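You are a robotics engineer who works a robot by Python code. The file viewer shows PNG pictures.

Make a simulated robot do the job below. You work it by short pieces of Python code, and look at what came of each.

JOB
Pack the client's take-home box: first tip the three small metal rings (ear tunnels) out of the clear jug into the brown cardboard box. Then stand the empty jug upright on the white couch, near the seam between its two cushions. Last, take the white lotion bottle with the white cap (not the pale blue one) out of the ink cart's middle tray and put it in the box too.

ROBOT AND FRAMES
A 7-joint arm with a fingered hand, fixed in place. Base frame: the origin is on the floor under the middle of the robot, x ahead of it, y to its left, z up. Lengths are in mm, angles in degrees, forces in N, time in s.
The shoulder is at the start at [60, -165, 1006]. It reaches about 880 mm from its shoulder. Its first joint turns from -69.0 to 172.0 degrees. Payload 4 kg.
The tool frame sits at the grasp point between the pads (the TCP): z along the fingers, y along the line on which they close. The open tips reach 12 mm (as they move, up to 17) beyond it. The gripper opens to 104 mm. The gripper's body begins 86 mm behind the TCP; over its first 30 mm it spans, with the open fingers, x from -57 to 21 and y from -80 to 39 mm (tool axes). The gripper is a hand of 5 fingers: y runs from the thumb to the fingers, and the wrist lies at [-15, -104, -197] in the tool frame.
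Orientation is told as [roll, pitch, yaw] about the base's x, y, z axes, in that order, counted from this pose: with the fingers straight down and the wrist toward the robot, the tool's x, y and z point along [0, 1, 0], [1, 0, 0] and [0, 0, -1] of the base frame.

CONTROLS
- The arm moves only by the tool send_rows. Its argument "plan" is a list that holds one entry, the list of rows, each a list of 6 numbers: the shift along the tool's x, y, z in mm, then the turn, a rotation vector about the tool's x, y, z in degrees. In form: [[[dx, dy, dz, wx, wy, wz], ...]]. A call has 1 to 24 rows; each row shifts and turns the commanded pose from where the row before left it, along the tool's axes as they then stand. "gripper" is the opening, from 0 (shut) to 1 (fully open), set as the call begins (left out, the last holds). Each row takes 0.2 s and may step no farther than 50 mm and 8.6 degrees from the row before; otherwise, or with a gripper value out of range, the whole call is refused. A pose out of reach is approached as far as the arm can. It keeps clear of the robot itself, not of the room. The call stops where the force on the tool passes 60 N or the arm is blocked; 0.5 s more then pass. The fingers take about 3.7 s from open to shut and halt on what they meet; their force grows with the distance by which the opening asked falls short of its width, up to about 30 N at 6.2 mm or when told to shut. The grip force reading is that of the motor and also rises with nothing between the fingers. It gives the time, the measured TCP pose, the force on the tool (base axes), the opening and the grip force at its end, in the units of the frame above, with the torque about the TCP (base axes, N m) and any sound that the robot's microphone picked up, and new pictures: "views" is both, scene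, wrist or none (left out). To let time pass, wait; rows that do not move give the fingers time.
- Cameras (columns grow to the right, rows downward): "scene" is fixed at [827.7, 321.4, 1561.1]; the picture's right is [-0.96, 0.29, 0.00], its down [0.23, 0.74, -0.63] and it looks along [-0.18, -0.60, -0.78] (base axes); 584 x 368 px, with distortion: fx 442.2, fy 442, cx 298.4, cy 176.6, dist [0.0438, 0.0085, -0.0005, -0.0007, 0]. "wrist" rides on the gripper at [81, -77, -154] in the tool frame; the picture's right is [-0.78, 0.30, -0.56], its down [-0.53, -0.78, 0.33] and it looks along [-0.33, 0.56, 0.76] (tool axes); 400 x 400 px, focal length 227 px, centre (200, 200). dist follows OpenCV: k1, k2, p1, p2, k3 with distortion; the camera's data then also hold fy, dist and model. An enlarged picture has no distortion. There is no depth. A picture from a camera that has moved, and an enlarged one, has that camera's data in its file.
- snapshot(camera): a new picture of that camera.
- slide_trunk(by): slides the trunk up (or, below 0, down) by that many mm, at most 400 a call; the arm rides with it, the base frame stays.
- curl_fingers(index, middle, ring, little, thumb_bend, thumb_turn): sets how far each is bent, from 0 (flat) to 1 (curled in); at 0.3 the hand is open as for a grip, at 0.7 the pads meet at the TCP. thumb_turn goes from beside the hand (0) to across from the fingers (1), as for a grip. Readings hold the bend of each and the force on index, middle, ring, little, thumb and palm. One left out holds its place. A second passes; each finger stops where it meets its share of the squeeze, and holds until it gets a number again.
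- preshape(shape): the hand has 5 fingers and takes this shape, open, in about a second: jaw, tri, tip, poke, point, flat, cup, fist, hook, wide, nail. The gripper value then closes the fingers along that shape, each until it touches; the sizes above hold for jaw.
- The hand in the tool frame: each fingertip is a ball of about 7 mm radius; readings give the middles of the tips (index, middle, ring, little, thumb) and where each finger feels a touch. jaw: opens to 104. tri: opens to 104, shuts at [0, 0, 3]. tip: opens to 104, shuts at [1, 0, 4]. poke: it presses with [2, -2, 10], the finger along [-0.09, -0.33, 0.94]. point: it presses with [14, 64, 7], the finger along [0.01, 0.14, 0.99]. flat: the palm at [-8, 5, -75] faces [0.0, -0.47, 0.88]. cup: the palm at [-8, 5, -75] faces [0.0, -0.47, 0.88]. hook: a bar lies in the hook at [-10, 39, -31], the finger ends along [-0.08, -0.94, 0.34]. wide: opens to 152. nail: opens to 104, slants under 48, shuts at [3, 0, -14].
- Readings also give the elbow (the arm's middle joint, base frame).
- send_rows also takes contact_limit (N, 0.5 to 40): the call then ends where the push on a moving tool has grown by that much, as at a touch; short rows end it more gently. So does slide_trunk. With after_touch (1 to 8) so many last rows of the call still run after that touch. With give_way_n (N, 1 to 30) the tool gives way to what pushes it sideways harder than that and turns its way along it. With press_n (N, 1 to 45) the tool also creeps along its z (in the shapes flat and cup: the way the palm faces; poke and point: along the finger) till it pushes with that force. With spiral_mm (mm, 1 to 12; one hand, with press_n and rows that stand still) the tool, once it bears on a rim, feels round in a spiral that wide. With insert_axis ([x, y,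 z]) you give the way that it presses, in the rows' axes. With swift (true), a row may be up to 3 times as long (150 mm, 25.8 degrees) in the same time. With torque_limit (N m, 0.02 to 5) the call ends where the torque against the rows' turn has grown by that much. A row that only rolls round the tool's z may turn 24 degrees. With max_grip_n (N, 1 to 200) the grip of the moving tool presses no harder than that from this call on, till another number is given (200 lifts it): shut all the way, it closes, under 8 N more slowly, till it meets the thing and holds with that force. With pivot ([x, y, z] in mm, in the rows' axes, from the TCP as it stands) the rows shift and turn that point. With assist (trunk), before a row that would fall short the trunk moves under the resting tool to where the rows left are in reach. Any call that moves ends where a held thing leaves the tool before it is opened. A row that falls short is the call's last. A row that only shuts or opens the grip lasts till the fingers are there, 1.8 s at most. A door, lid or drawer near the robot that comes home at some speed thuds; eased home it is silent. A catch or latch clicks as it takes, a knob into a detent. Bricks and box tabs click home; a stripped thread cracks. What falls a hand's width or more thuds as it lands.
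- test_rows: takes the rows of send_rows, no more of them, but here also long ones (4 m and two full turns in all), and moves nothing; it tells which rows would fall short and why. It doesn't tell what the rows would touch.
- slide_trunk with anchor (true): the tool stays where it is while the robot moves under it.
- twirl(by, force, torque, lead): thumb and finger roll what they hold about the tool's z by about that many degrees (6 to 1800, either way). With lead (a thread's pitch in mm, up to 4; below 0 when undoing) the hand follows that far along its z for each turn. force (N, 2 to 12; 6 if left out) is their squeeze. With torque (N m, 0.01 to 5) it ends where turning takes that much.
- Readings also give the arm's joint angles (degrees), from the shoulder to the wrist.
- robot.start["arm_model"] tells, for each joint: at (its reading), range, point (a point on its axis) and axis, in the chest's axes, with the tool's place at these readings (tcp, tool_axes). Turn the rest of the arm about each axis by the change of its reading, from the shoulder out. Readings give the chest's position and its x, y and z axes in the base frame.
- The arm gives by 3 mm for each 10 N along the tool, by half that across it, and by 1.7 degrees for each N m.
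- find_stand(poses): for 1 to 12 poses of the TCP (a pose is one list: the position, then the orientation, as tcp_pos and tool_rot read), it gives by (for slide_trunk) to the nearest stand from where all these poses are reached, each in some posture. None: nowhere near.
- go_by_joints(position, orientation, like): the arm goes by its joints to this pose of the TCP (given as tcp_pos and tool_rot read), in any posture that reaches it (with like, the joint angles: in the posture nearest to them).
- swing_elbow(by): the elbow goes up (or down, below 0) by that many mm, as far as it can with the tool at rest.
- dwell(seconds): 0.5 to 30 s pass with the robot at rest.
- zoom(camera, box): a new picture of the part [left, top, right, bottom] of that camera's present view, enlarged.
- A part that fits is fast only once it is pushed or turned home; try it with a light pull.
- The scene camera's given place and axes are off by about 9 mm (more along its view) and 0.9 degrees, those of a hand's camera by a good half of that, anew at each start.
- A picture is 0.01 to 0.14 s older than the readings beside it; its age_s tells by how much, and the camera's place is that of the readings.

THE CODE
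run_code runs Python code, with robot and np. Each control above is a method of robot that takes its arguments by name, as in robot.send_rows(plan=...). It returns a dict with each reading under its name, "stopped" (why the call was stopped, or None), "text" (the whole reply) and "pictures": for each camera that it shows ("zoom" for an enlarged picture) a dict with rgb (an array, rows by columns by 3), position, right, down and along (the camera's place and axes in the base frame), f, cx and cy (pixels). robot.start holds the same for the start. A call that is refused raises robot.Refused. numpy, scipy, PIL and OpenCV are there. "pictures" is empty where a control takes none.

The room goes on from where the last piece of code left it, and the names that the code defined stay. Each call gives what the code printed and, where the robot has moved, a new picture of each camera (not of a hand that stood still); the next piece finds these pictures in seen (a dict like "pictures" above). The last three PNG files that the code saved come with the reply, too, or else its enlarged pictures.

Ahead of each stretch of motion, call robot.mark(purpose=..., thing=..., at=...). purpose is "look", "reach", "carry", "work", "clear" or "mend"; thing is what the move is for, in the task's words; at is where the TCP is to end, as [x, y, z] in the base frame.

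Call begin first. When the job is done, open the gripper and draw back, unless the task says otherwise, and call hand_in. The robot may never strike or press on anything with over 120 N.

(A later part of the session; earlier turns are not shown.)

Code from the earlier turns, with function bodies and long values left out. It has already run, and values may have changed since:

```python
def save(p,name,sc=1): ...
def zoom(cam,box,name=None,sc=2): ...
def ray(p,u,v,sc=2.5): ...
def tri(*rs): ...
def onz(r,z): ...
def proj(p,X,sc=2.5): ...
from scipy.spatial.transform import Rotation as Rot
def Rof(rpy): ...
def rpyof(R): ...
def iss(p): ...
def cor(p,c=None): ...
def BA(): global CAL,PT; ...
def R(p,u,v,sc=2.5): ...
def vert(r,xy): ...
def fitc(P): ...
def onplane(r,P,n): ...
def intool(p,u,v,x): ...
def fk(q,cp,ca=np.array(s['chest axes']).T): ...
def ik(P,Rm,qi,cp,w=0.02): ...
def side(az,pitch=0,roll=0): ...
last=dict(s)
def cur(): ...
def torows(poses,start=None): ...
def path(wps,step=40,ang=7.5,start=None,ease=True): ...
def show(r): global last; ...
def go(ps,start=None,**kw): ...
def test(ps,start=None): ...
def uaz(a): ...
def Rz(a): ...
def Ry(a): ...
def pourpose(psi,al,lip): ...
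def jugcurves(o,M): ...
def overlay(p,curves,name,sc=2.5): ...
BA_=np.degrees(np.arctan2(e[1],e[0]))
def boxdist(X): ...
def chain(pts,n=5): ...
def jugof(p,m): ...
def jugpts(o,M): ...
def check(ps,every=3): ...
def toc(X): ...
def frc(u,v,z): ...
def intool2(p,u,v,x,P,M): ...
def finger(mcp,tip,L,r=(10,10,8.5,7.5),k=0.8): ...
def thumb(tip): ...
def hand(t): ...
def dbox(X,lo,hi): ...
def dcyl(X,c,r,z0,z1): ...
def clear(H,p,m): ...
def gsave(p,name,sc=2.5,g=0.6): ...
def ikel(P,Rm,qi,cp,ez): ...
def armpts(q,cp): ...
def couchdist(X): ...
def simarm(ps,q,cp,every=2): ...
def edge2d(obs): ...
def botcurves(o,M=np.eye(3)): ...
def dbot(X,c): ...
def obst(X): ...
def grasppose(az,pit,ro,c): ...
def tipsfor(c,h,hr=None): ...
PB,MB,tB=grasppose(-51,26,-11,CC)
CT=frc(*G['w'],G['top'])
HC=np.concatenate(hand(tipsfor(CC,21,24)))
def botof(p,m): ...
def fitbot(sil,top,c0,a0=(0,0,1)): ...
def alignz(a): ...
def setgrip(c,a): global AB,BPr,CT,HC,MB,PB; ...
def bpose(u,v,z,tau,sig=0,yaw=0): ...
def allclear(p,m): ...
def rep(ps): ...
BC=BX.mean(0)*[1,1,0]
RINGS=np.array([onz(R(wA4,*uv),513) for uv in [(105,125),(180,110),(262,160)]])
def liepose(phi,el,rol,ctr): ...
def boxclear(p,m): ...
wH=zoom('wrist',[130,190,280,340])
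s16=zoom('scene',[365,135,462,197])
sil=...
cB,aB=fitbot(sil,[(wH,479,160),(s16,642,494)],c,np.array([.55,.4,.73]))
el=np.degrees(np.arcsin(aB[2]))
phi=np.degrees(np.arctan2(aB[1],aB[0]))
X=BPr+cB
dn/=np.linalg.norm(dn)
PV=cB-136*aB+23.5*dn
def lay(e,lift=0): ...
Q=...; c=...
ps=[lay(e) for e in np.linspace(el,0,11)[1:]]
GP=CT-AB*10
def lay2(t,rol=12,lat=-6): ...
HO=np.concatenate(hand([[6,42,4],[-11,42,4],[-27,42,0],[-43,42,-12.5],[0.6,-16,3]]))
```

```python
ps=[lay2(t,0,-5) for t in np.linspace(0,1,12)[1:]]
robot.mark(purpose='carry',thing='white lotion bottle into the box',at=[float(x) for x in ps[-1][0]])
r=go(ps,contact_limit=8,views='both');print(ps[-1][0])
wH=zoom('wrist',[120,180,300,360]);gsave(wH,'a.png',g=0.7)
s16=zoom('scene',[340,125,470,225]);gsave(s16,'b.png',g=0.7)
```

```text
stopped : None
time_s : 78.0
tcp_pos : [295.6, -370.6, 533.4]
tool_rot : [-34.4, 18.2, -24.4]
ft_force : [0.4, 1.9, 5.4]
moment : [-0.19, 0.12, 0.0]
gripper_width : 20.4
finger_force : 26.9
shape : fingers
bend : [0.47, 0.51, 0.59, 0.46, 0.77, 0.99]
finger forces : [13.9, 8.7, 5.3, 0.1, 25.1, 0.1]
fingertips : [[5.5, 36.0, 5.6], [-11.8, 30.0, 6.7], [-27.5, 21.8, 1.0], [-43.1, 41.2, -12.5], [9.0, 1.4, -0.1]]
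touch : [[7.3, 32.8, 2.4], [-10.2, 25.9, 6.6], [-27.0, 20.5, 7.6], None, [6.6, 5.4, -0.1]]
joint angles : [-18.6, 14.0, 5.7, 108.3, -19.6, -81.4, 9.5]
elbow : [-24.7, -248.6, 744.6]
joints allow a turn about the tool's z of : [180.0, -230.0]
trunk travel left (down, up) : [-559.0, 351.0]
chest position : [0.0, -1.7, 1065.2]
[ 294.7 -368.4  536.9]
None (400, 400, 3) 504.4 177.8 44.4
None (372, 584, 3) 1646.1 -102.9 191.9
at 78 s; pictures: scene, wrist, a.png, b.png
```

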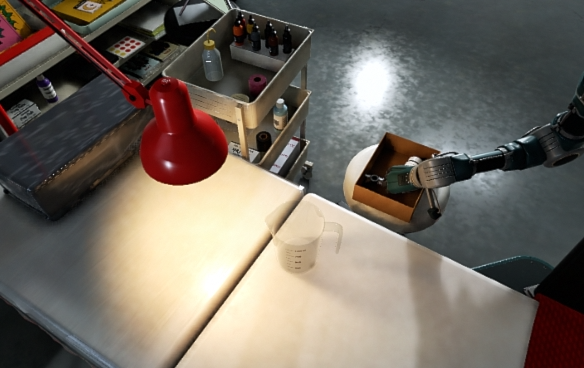

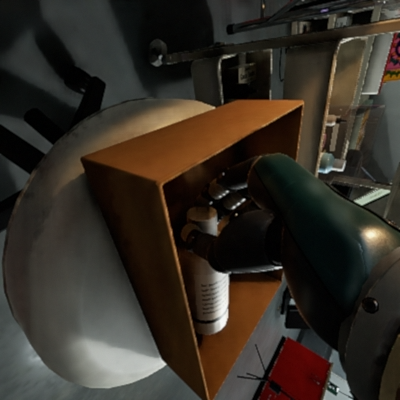

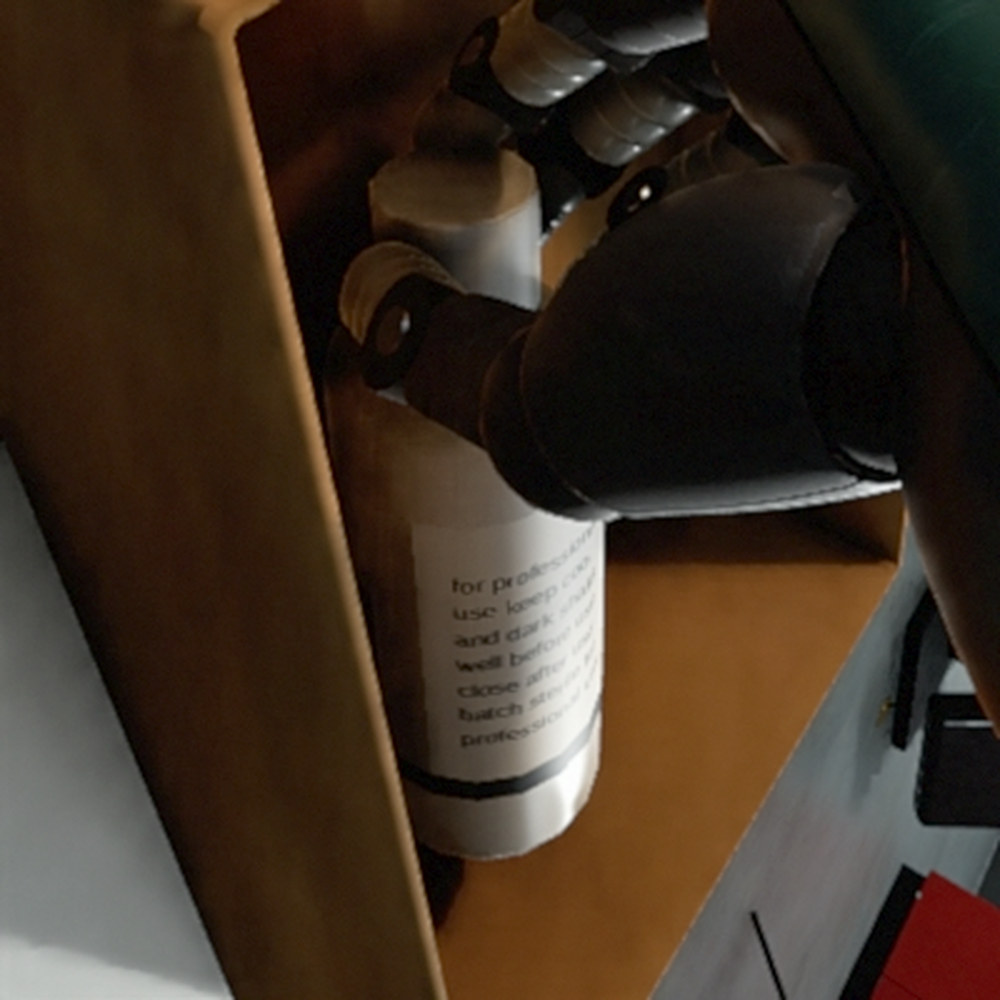

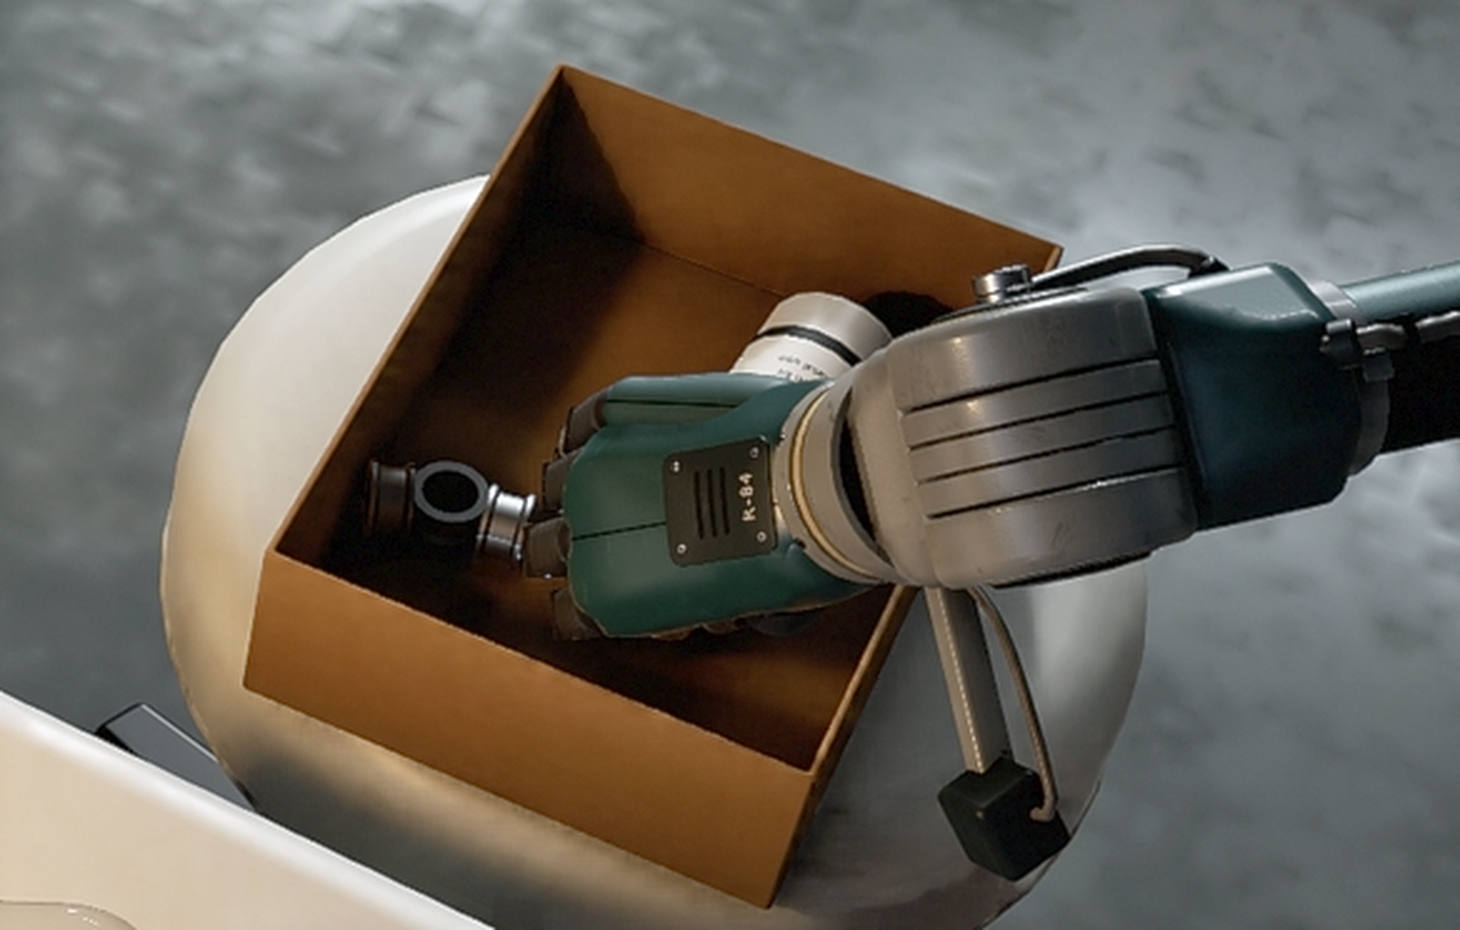

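```python
PE=np.array([300.,-470.,790.])
robot.mark(purpose='clear',thing='white lotion bottle',at=[float(x) for x in PE])
r=robot.curl_fingers(index=0.445,middle=0.445,ring=0.45,thumb_bend=0.61);show(r)
assert max(r['finger forces'])<2
Pn,Mn=cur()
r=go([(Pn+uaz(phi-90)*a+[0,0,z],Mn) for a,z in ((1.5,5),(3,14),(4,30),(4,52),(4,80))])
assert r['stopped'] is None
r=go(path([(PE,Rof([0,0,-20]))],step=36,ang=6.5),gripper=1,views='both')
s17=zoom('scene',[340,125,470,225]);gsave(s17,'a.png',g=0.7)
s18=zoom('scene',[240,185,370,295]);gsave(s18,'b.png',g=1)
s19=zoom('scene',[150,0,350,200]);gsave(s19,'c.png',g=1)
```

```text
stopped : None
time_s : 80.0
tcp_pos : [295.5, -370.4, 532.2]
tool_rot : [-34.0, 17.9, -24.2]
ft_force : [0.1, 0.1, 0.3]
mean force : [0.1, 0.1, 0.98]
moment : [0.02, 0.0, -0.01]
gripper_width : 45.0
finger_force : 0.2
shape : fingers
bend : [0.44, 0.44, 0.45, 0.46, 0.61, 1.0]
finger forces : [0.3, 0.1, 0.1, 0.1, 0.1, 0.0]
fingertips : [[5.9, 40.0, 3.6], [-10.4, 41.2, 3.7], [-27.8, 40.0, 1.3], [-43.1, 41.2, -12.5], [-1.8, -19.5, 2.8]]
joint angles : [-18.6, 14.0, 5.8, 108.0, -19.2, -80.8, 9.6]
elbow : [-24.7, -248.6, 744.6]
trunk travel left (down, up) : [-559.0, 351.0]
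chest position : [0.1, -2.2, 1065.1]
stopped : None
time_s : 81.5
tcp_pos : [299.5, -373.7, 610.1]
tool_rot : [-34.0, 18.0, -24.2]
ft_force : [0.0, -0.8, -0.9]
moment : [0.0, 0.02, 0.01]
gripper_width : 45.8
finger_force : 0.0
shape : fingers
bend : [0.44, 0.44, 0.45, 0.46, 0.61, 1.0]
finger forces : [0.1, 0.1, 0.0, 0.0, 0.0, 0.1]
fingertips : [[6.1, 41.1, 4.8], [-10.4, 41.2, 3.7], [-27.8, 40.0, 1.3], [-43.1, 41.2, -12.5], [-1.8, -19.5, 2.8]]
joint angles : [-17.3, 16.0, 8.7, 120.2, -15.9, -93.2, 3.3]
elbow : [-18.7, -263.4, 747.9]
joints allow a turn about the tool's z of : [130.0, -240.0]
trunk travel left (down, up) : [-559.0, 351.0]
chest position : [0.5, -2.4, 1065.0]
stopped : None
time_s : 83.3
tcp_pos : [299.7, -469.6, 791.8]
tool_rot : [0.1, -0.2, -20.0]
ft_force : [0.4, -0.2, -1.1]
moment : [0.01, -0.03, 0.04]
gripper_width : 152.1
finger_force : 0.0
shape : wide
bend : [0.14, 0.16, 0.13, 0.02, 0.0, 1.0]
finger forces : [0.0, 0.0, 0.1, 0.1, 0.0, 0.1]
fingertips : [[6.6, 81.9, -14.1], [-11.5, 83.2, -13.3], [-27.5, 82.3, -16.7], [-45.6, 75.2, -34.8], [0.2, -84.0, -15.5]]
joint angles : [-13.3, 24.3, 58.1, 129.3, 42.5, -99.9, -6.8]
elbow : [3.2, -320.6, 769.0]
joints allow a turn about the tool's z of : [260.0, -200.0]
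trunk travel left (down, up) : [-559.0, 351.0]
chest position : [0.7, -3.2, 1065.8]
None (372, 584, 3) 1646.1 -102.9 191.9
None (372, 584, 3) 1499.6 269.6 -28.4
None (372, 584, 3) 828.5 381.7 328.2
at 83 s; pictures: scene, wrist, a.png, b.png, c.png
```

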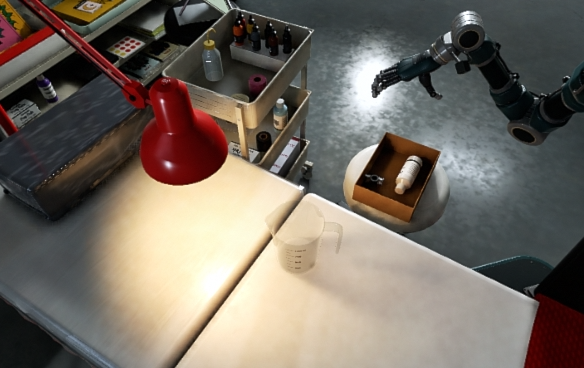

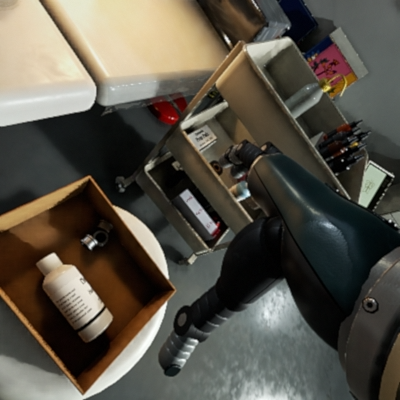

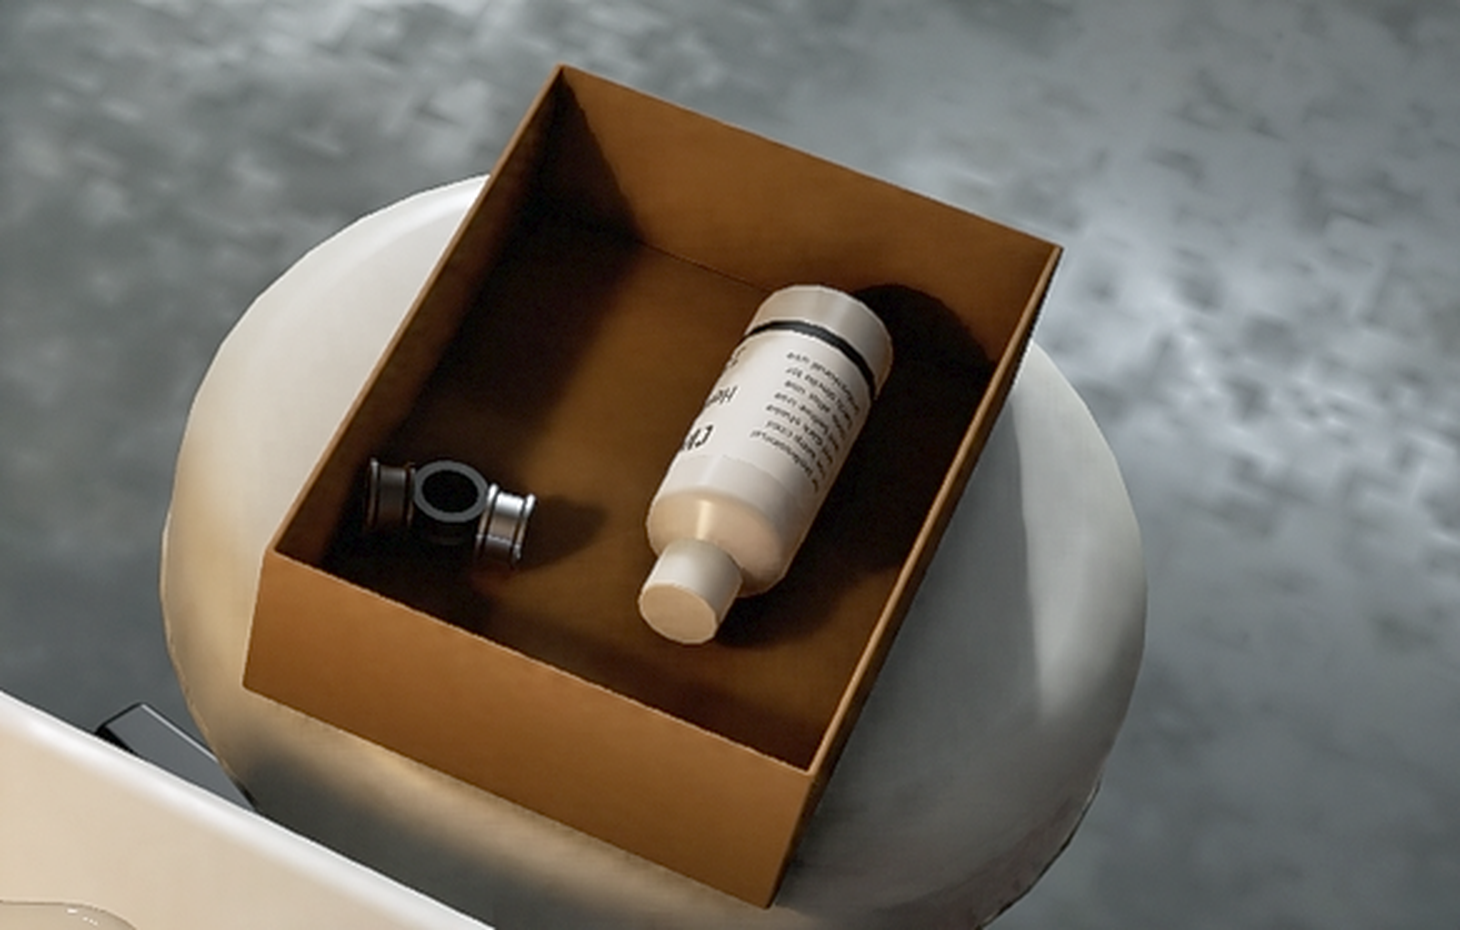

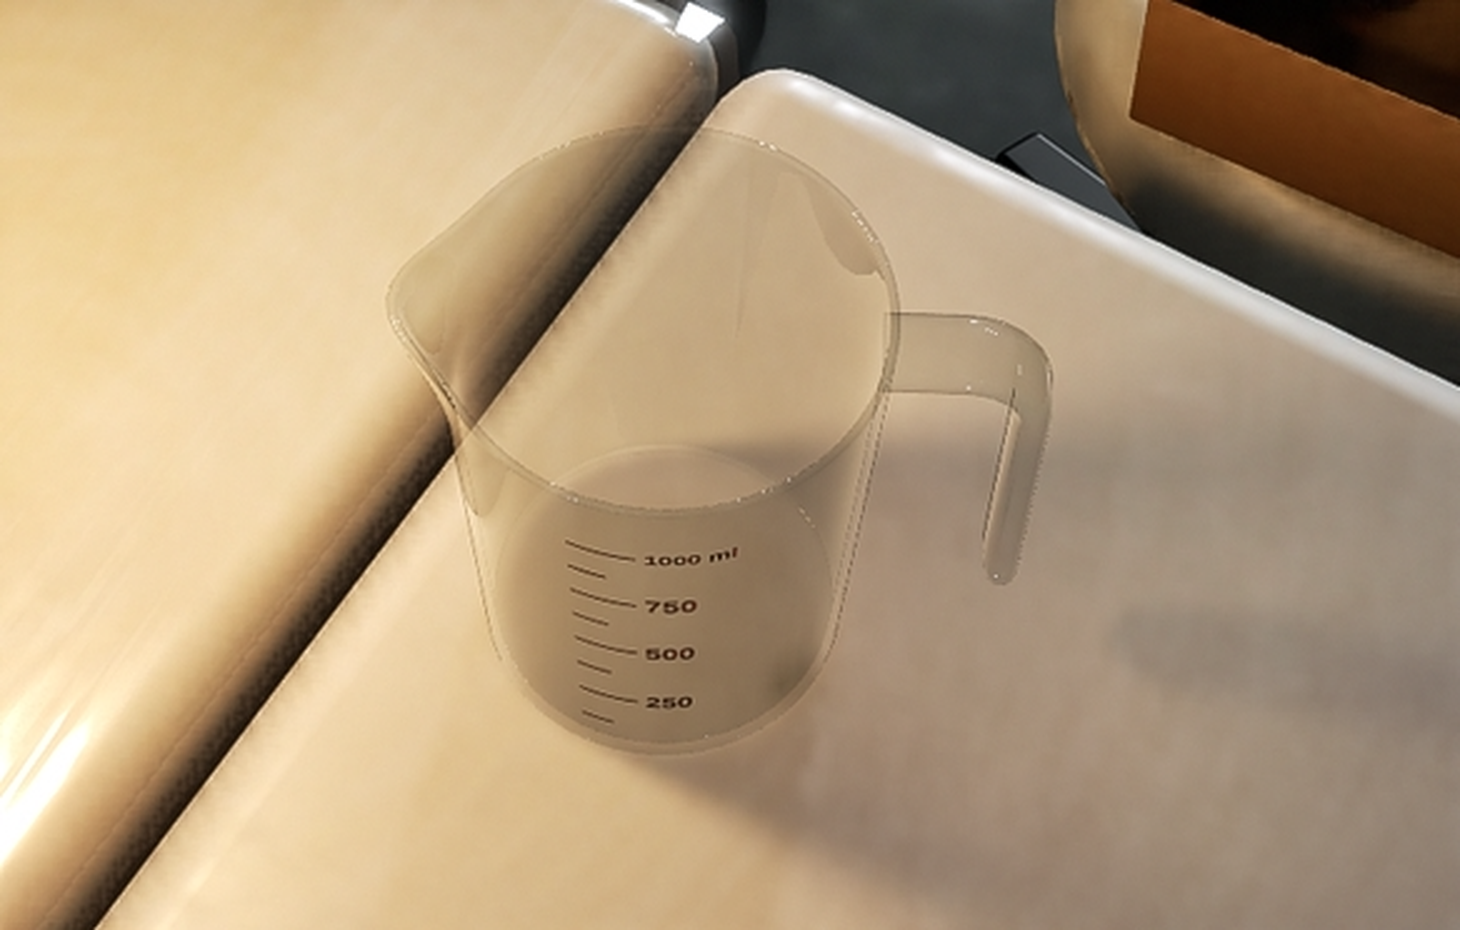

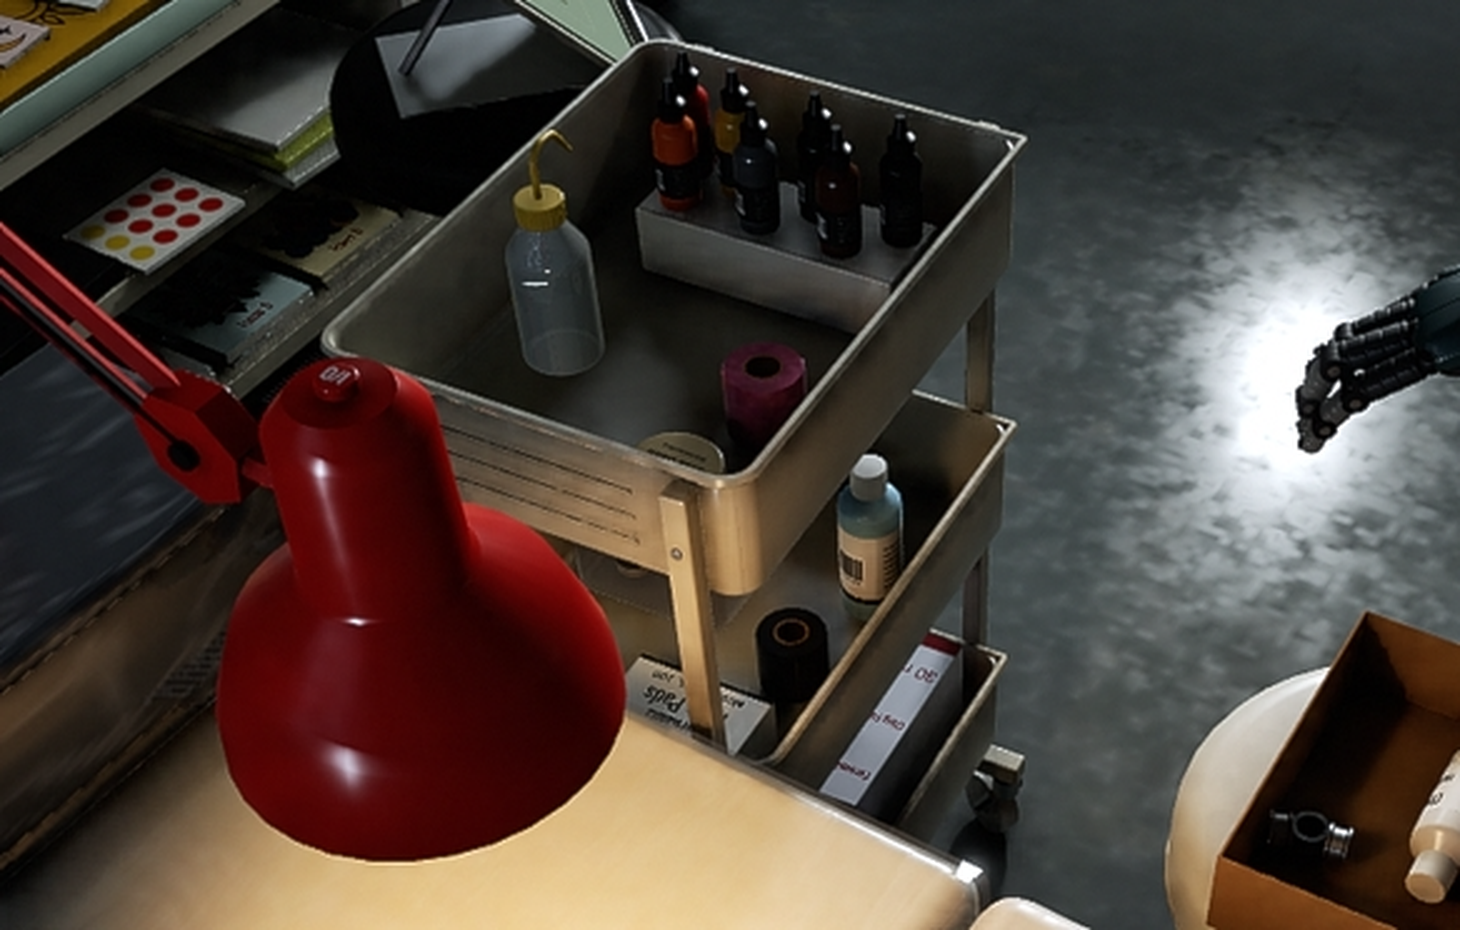

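Request:
hand_in()

```text
Handed in.
```

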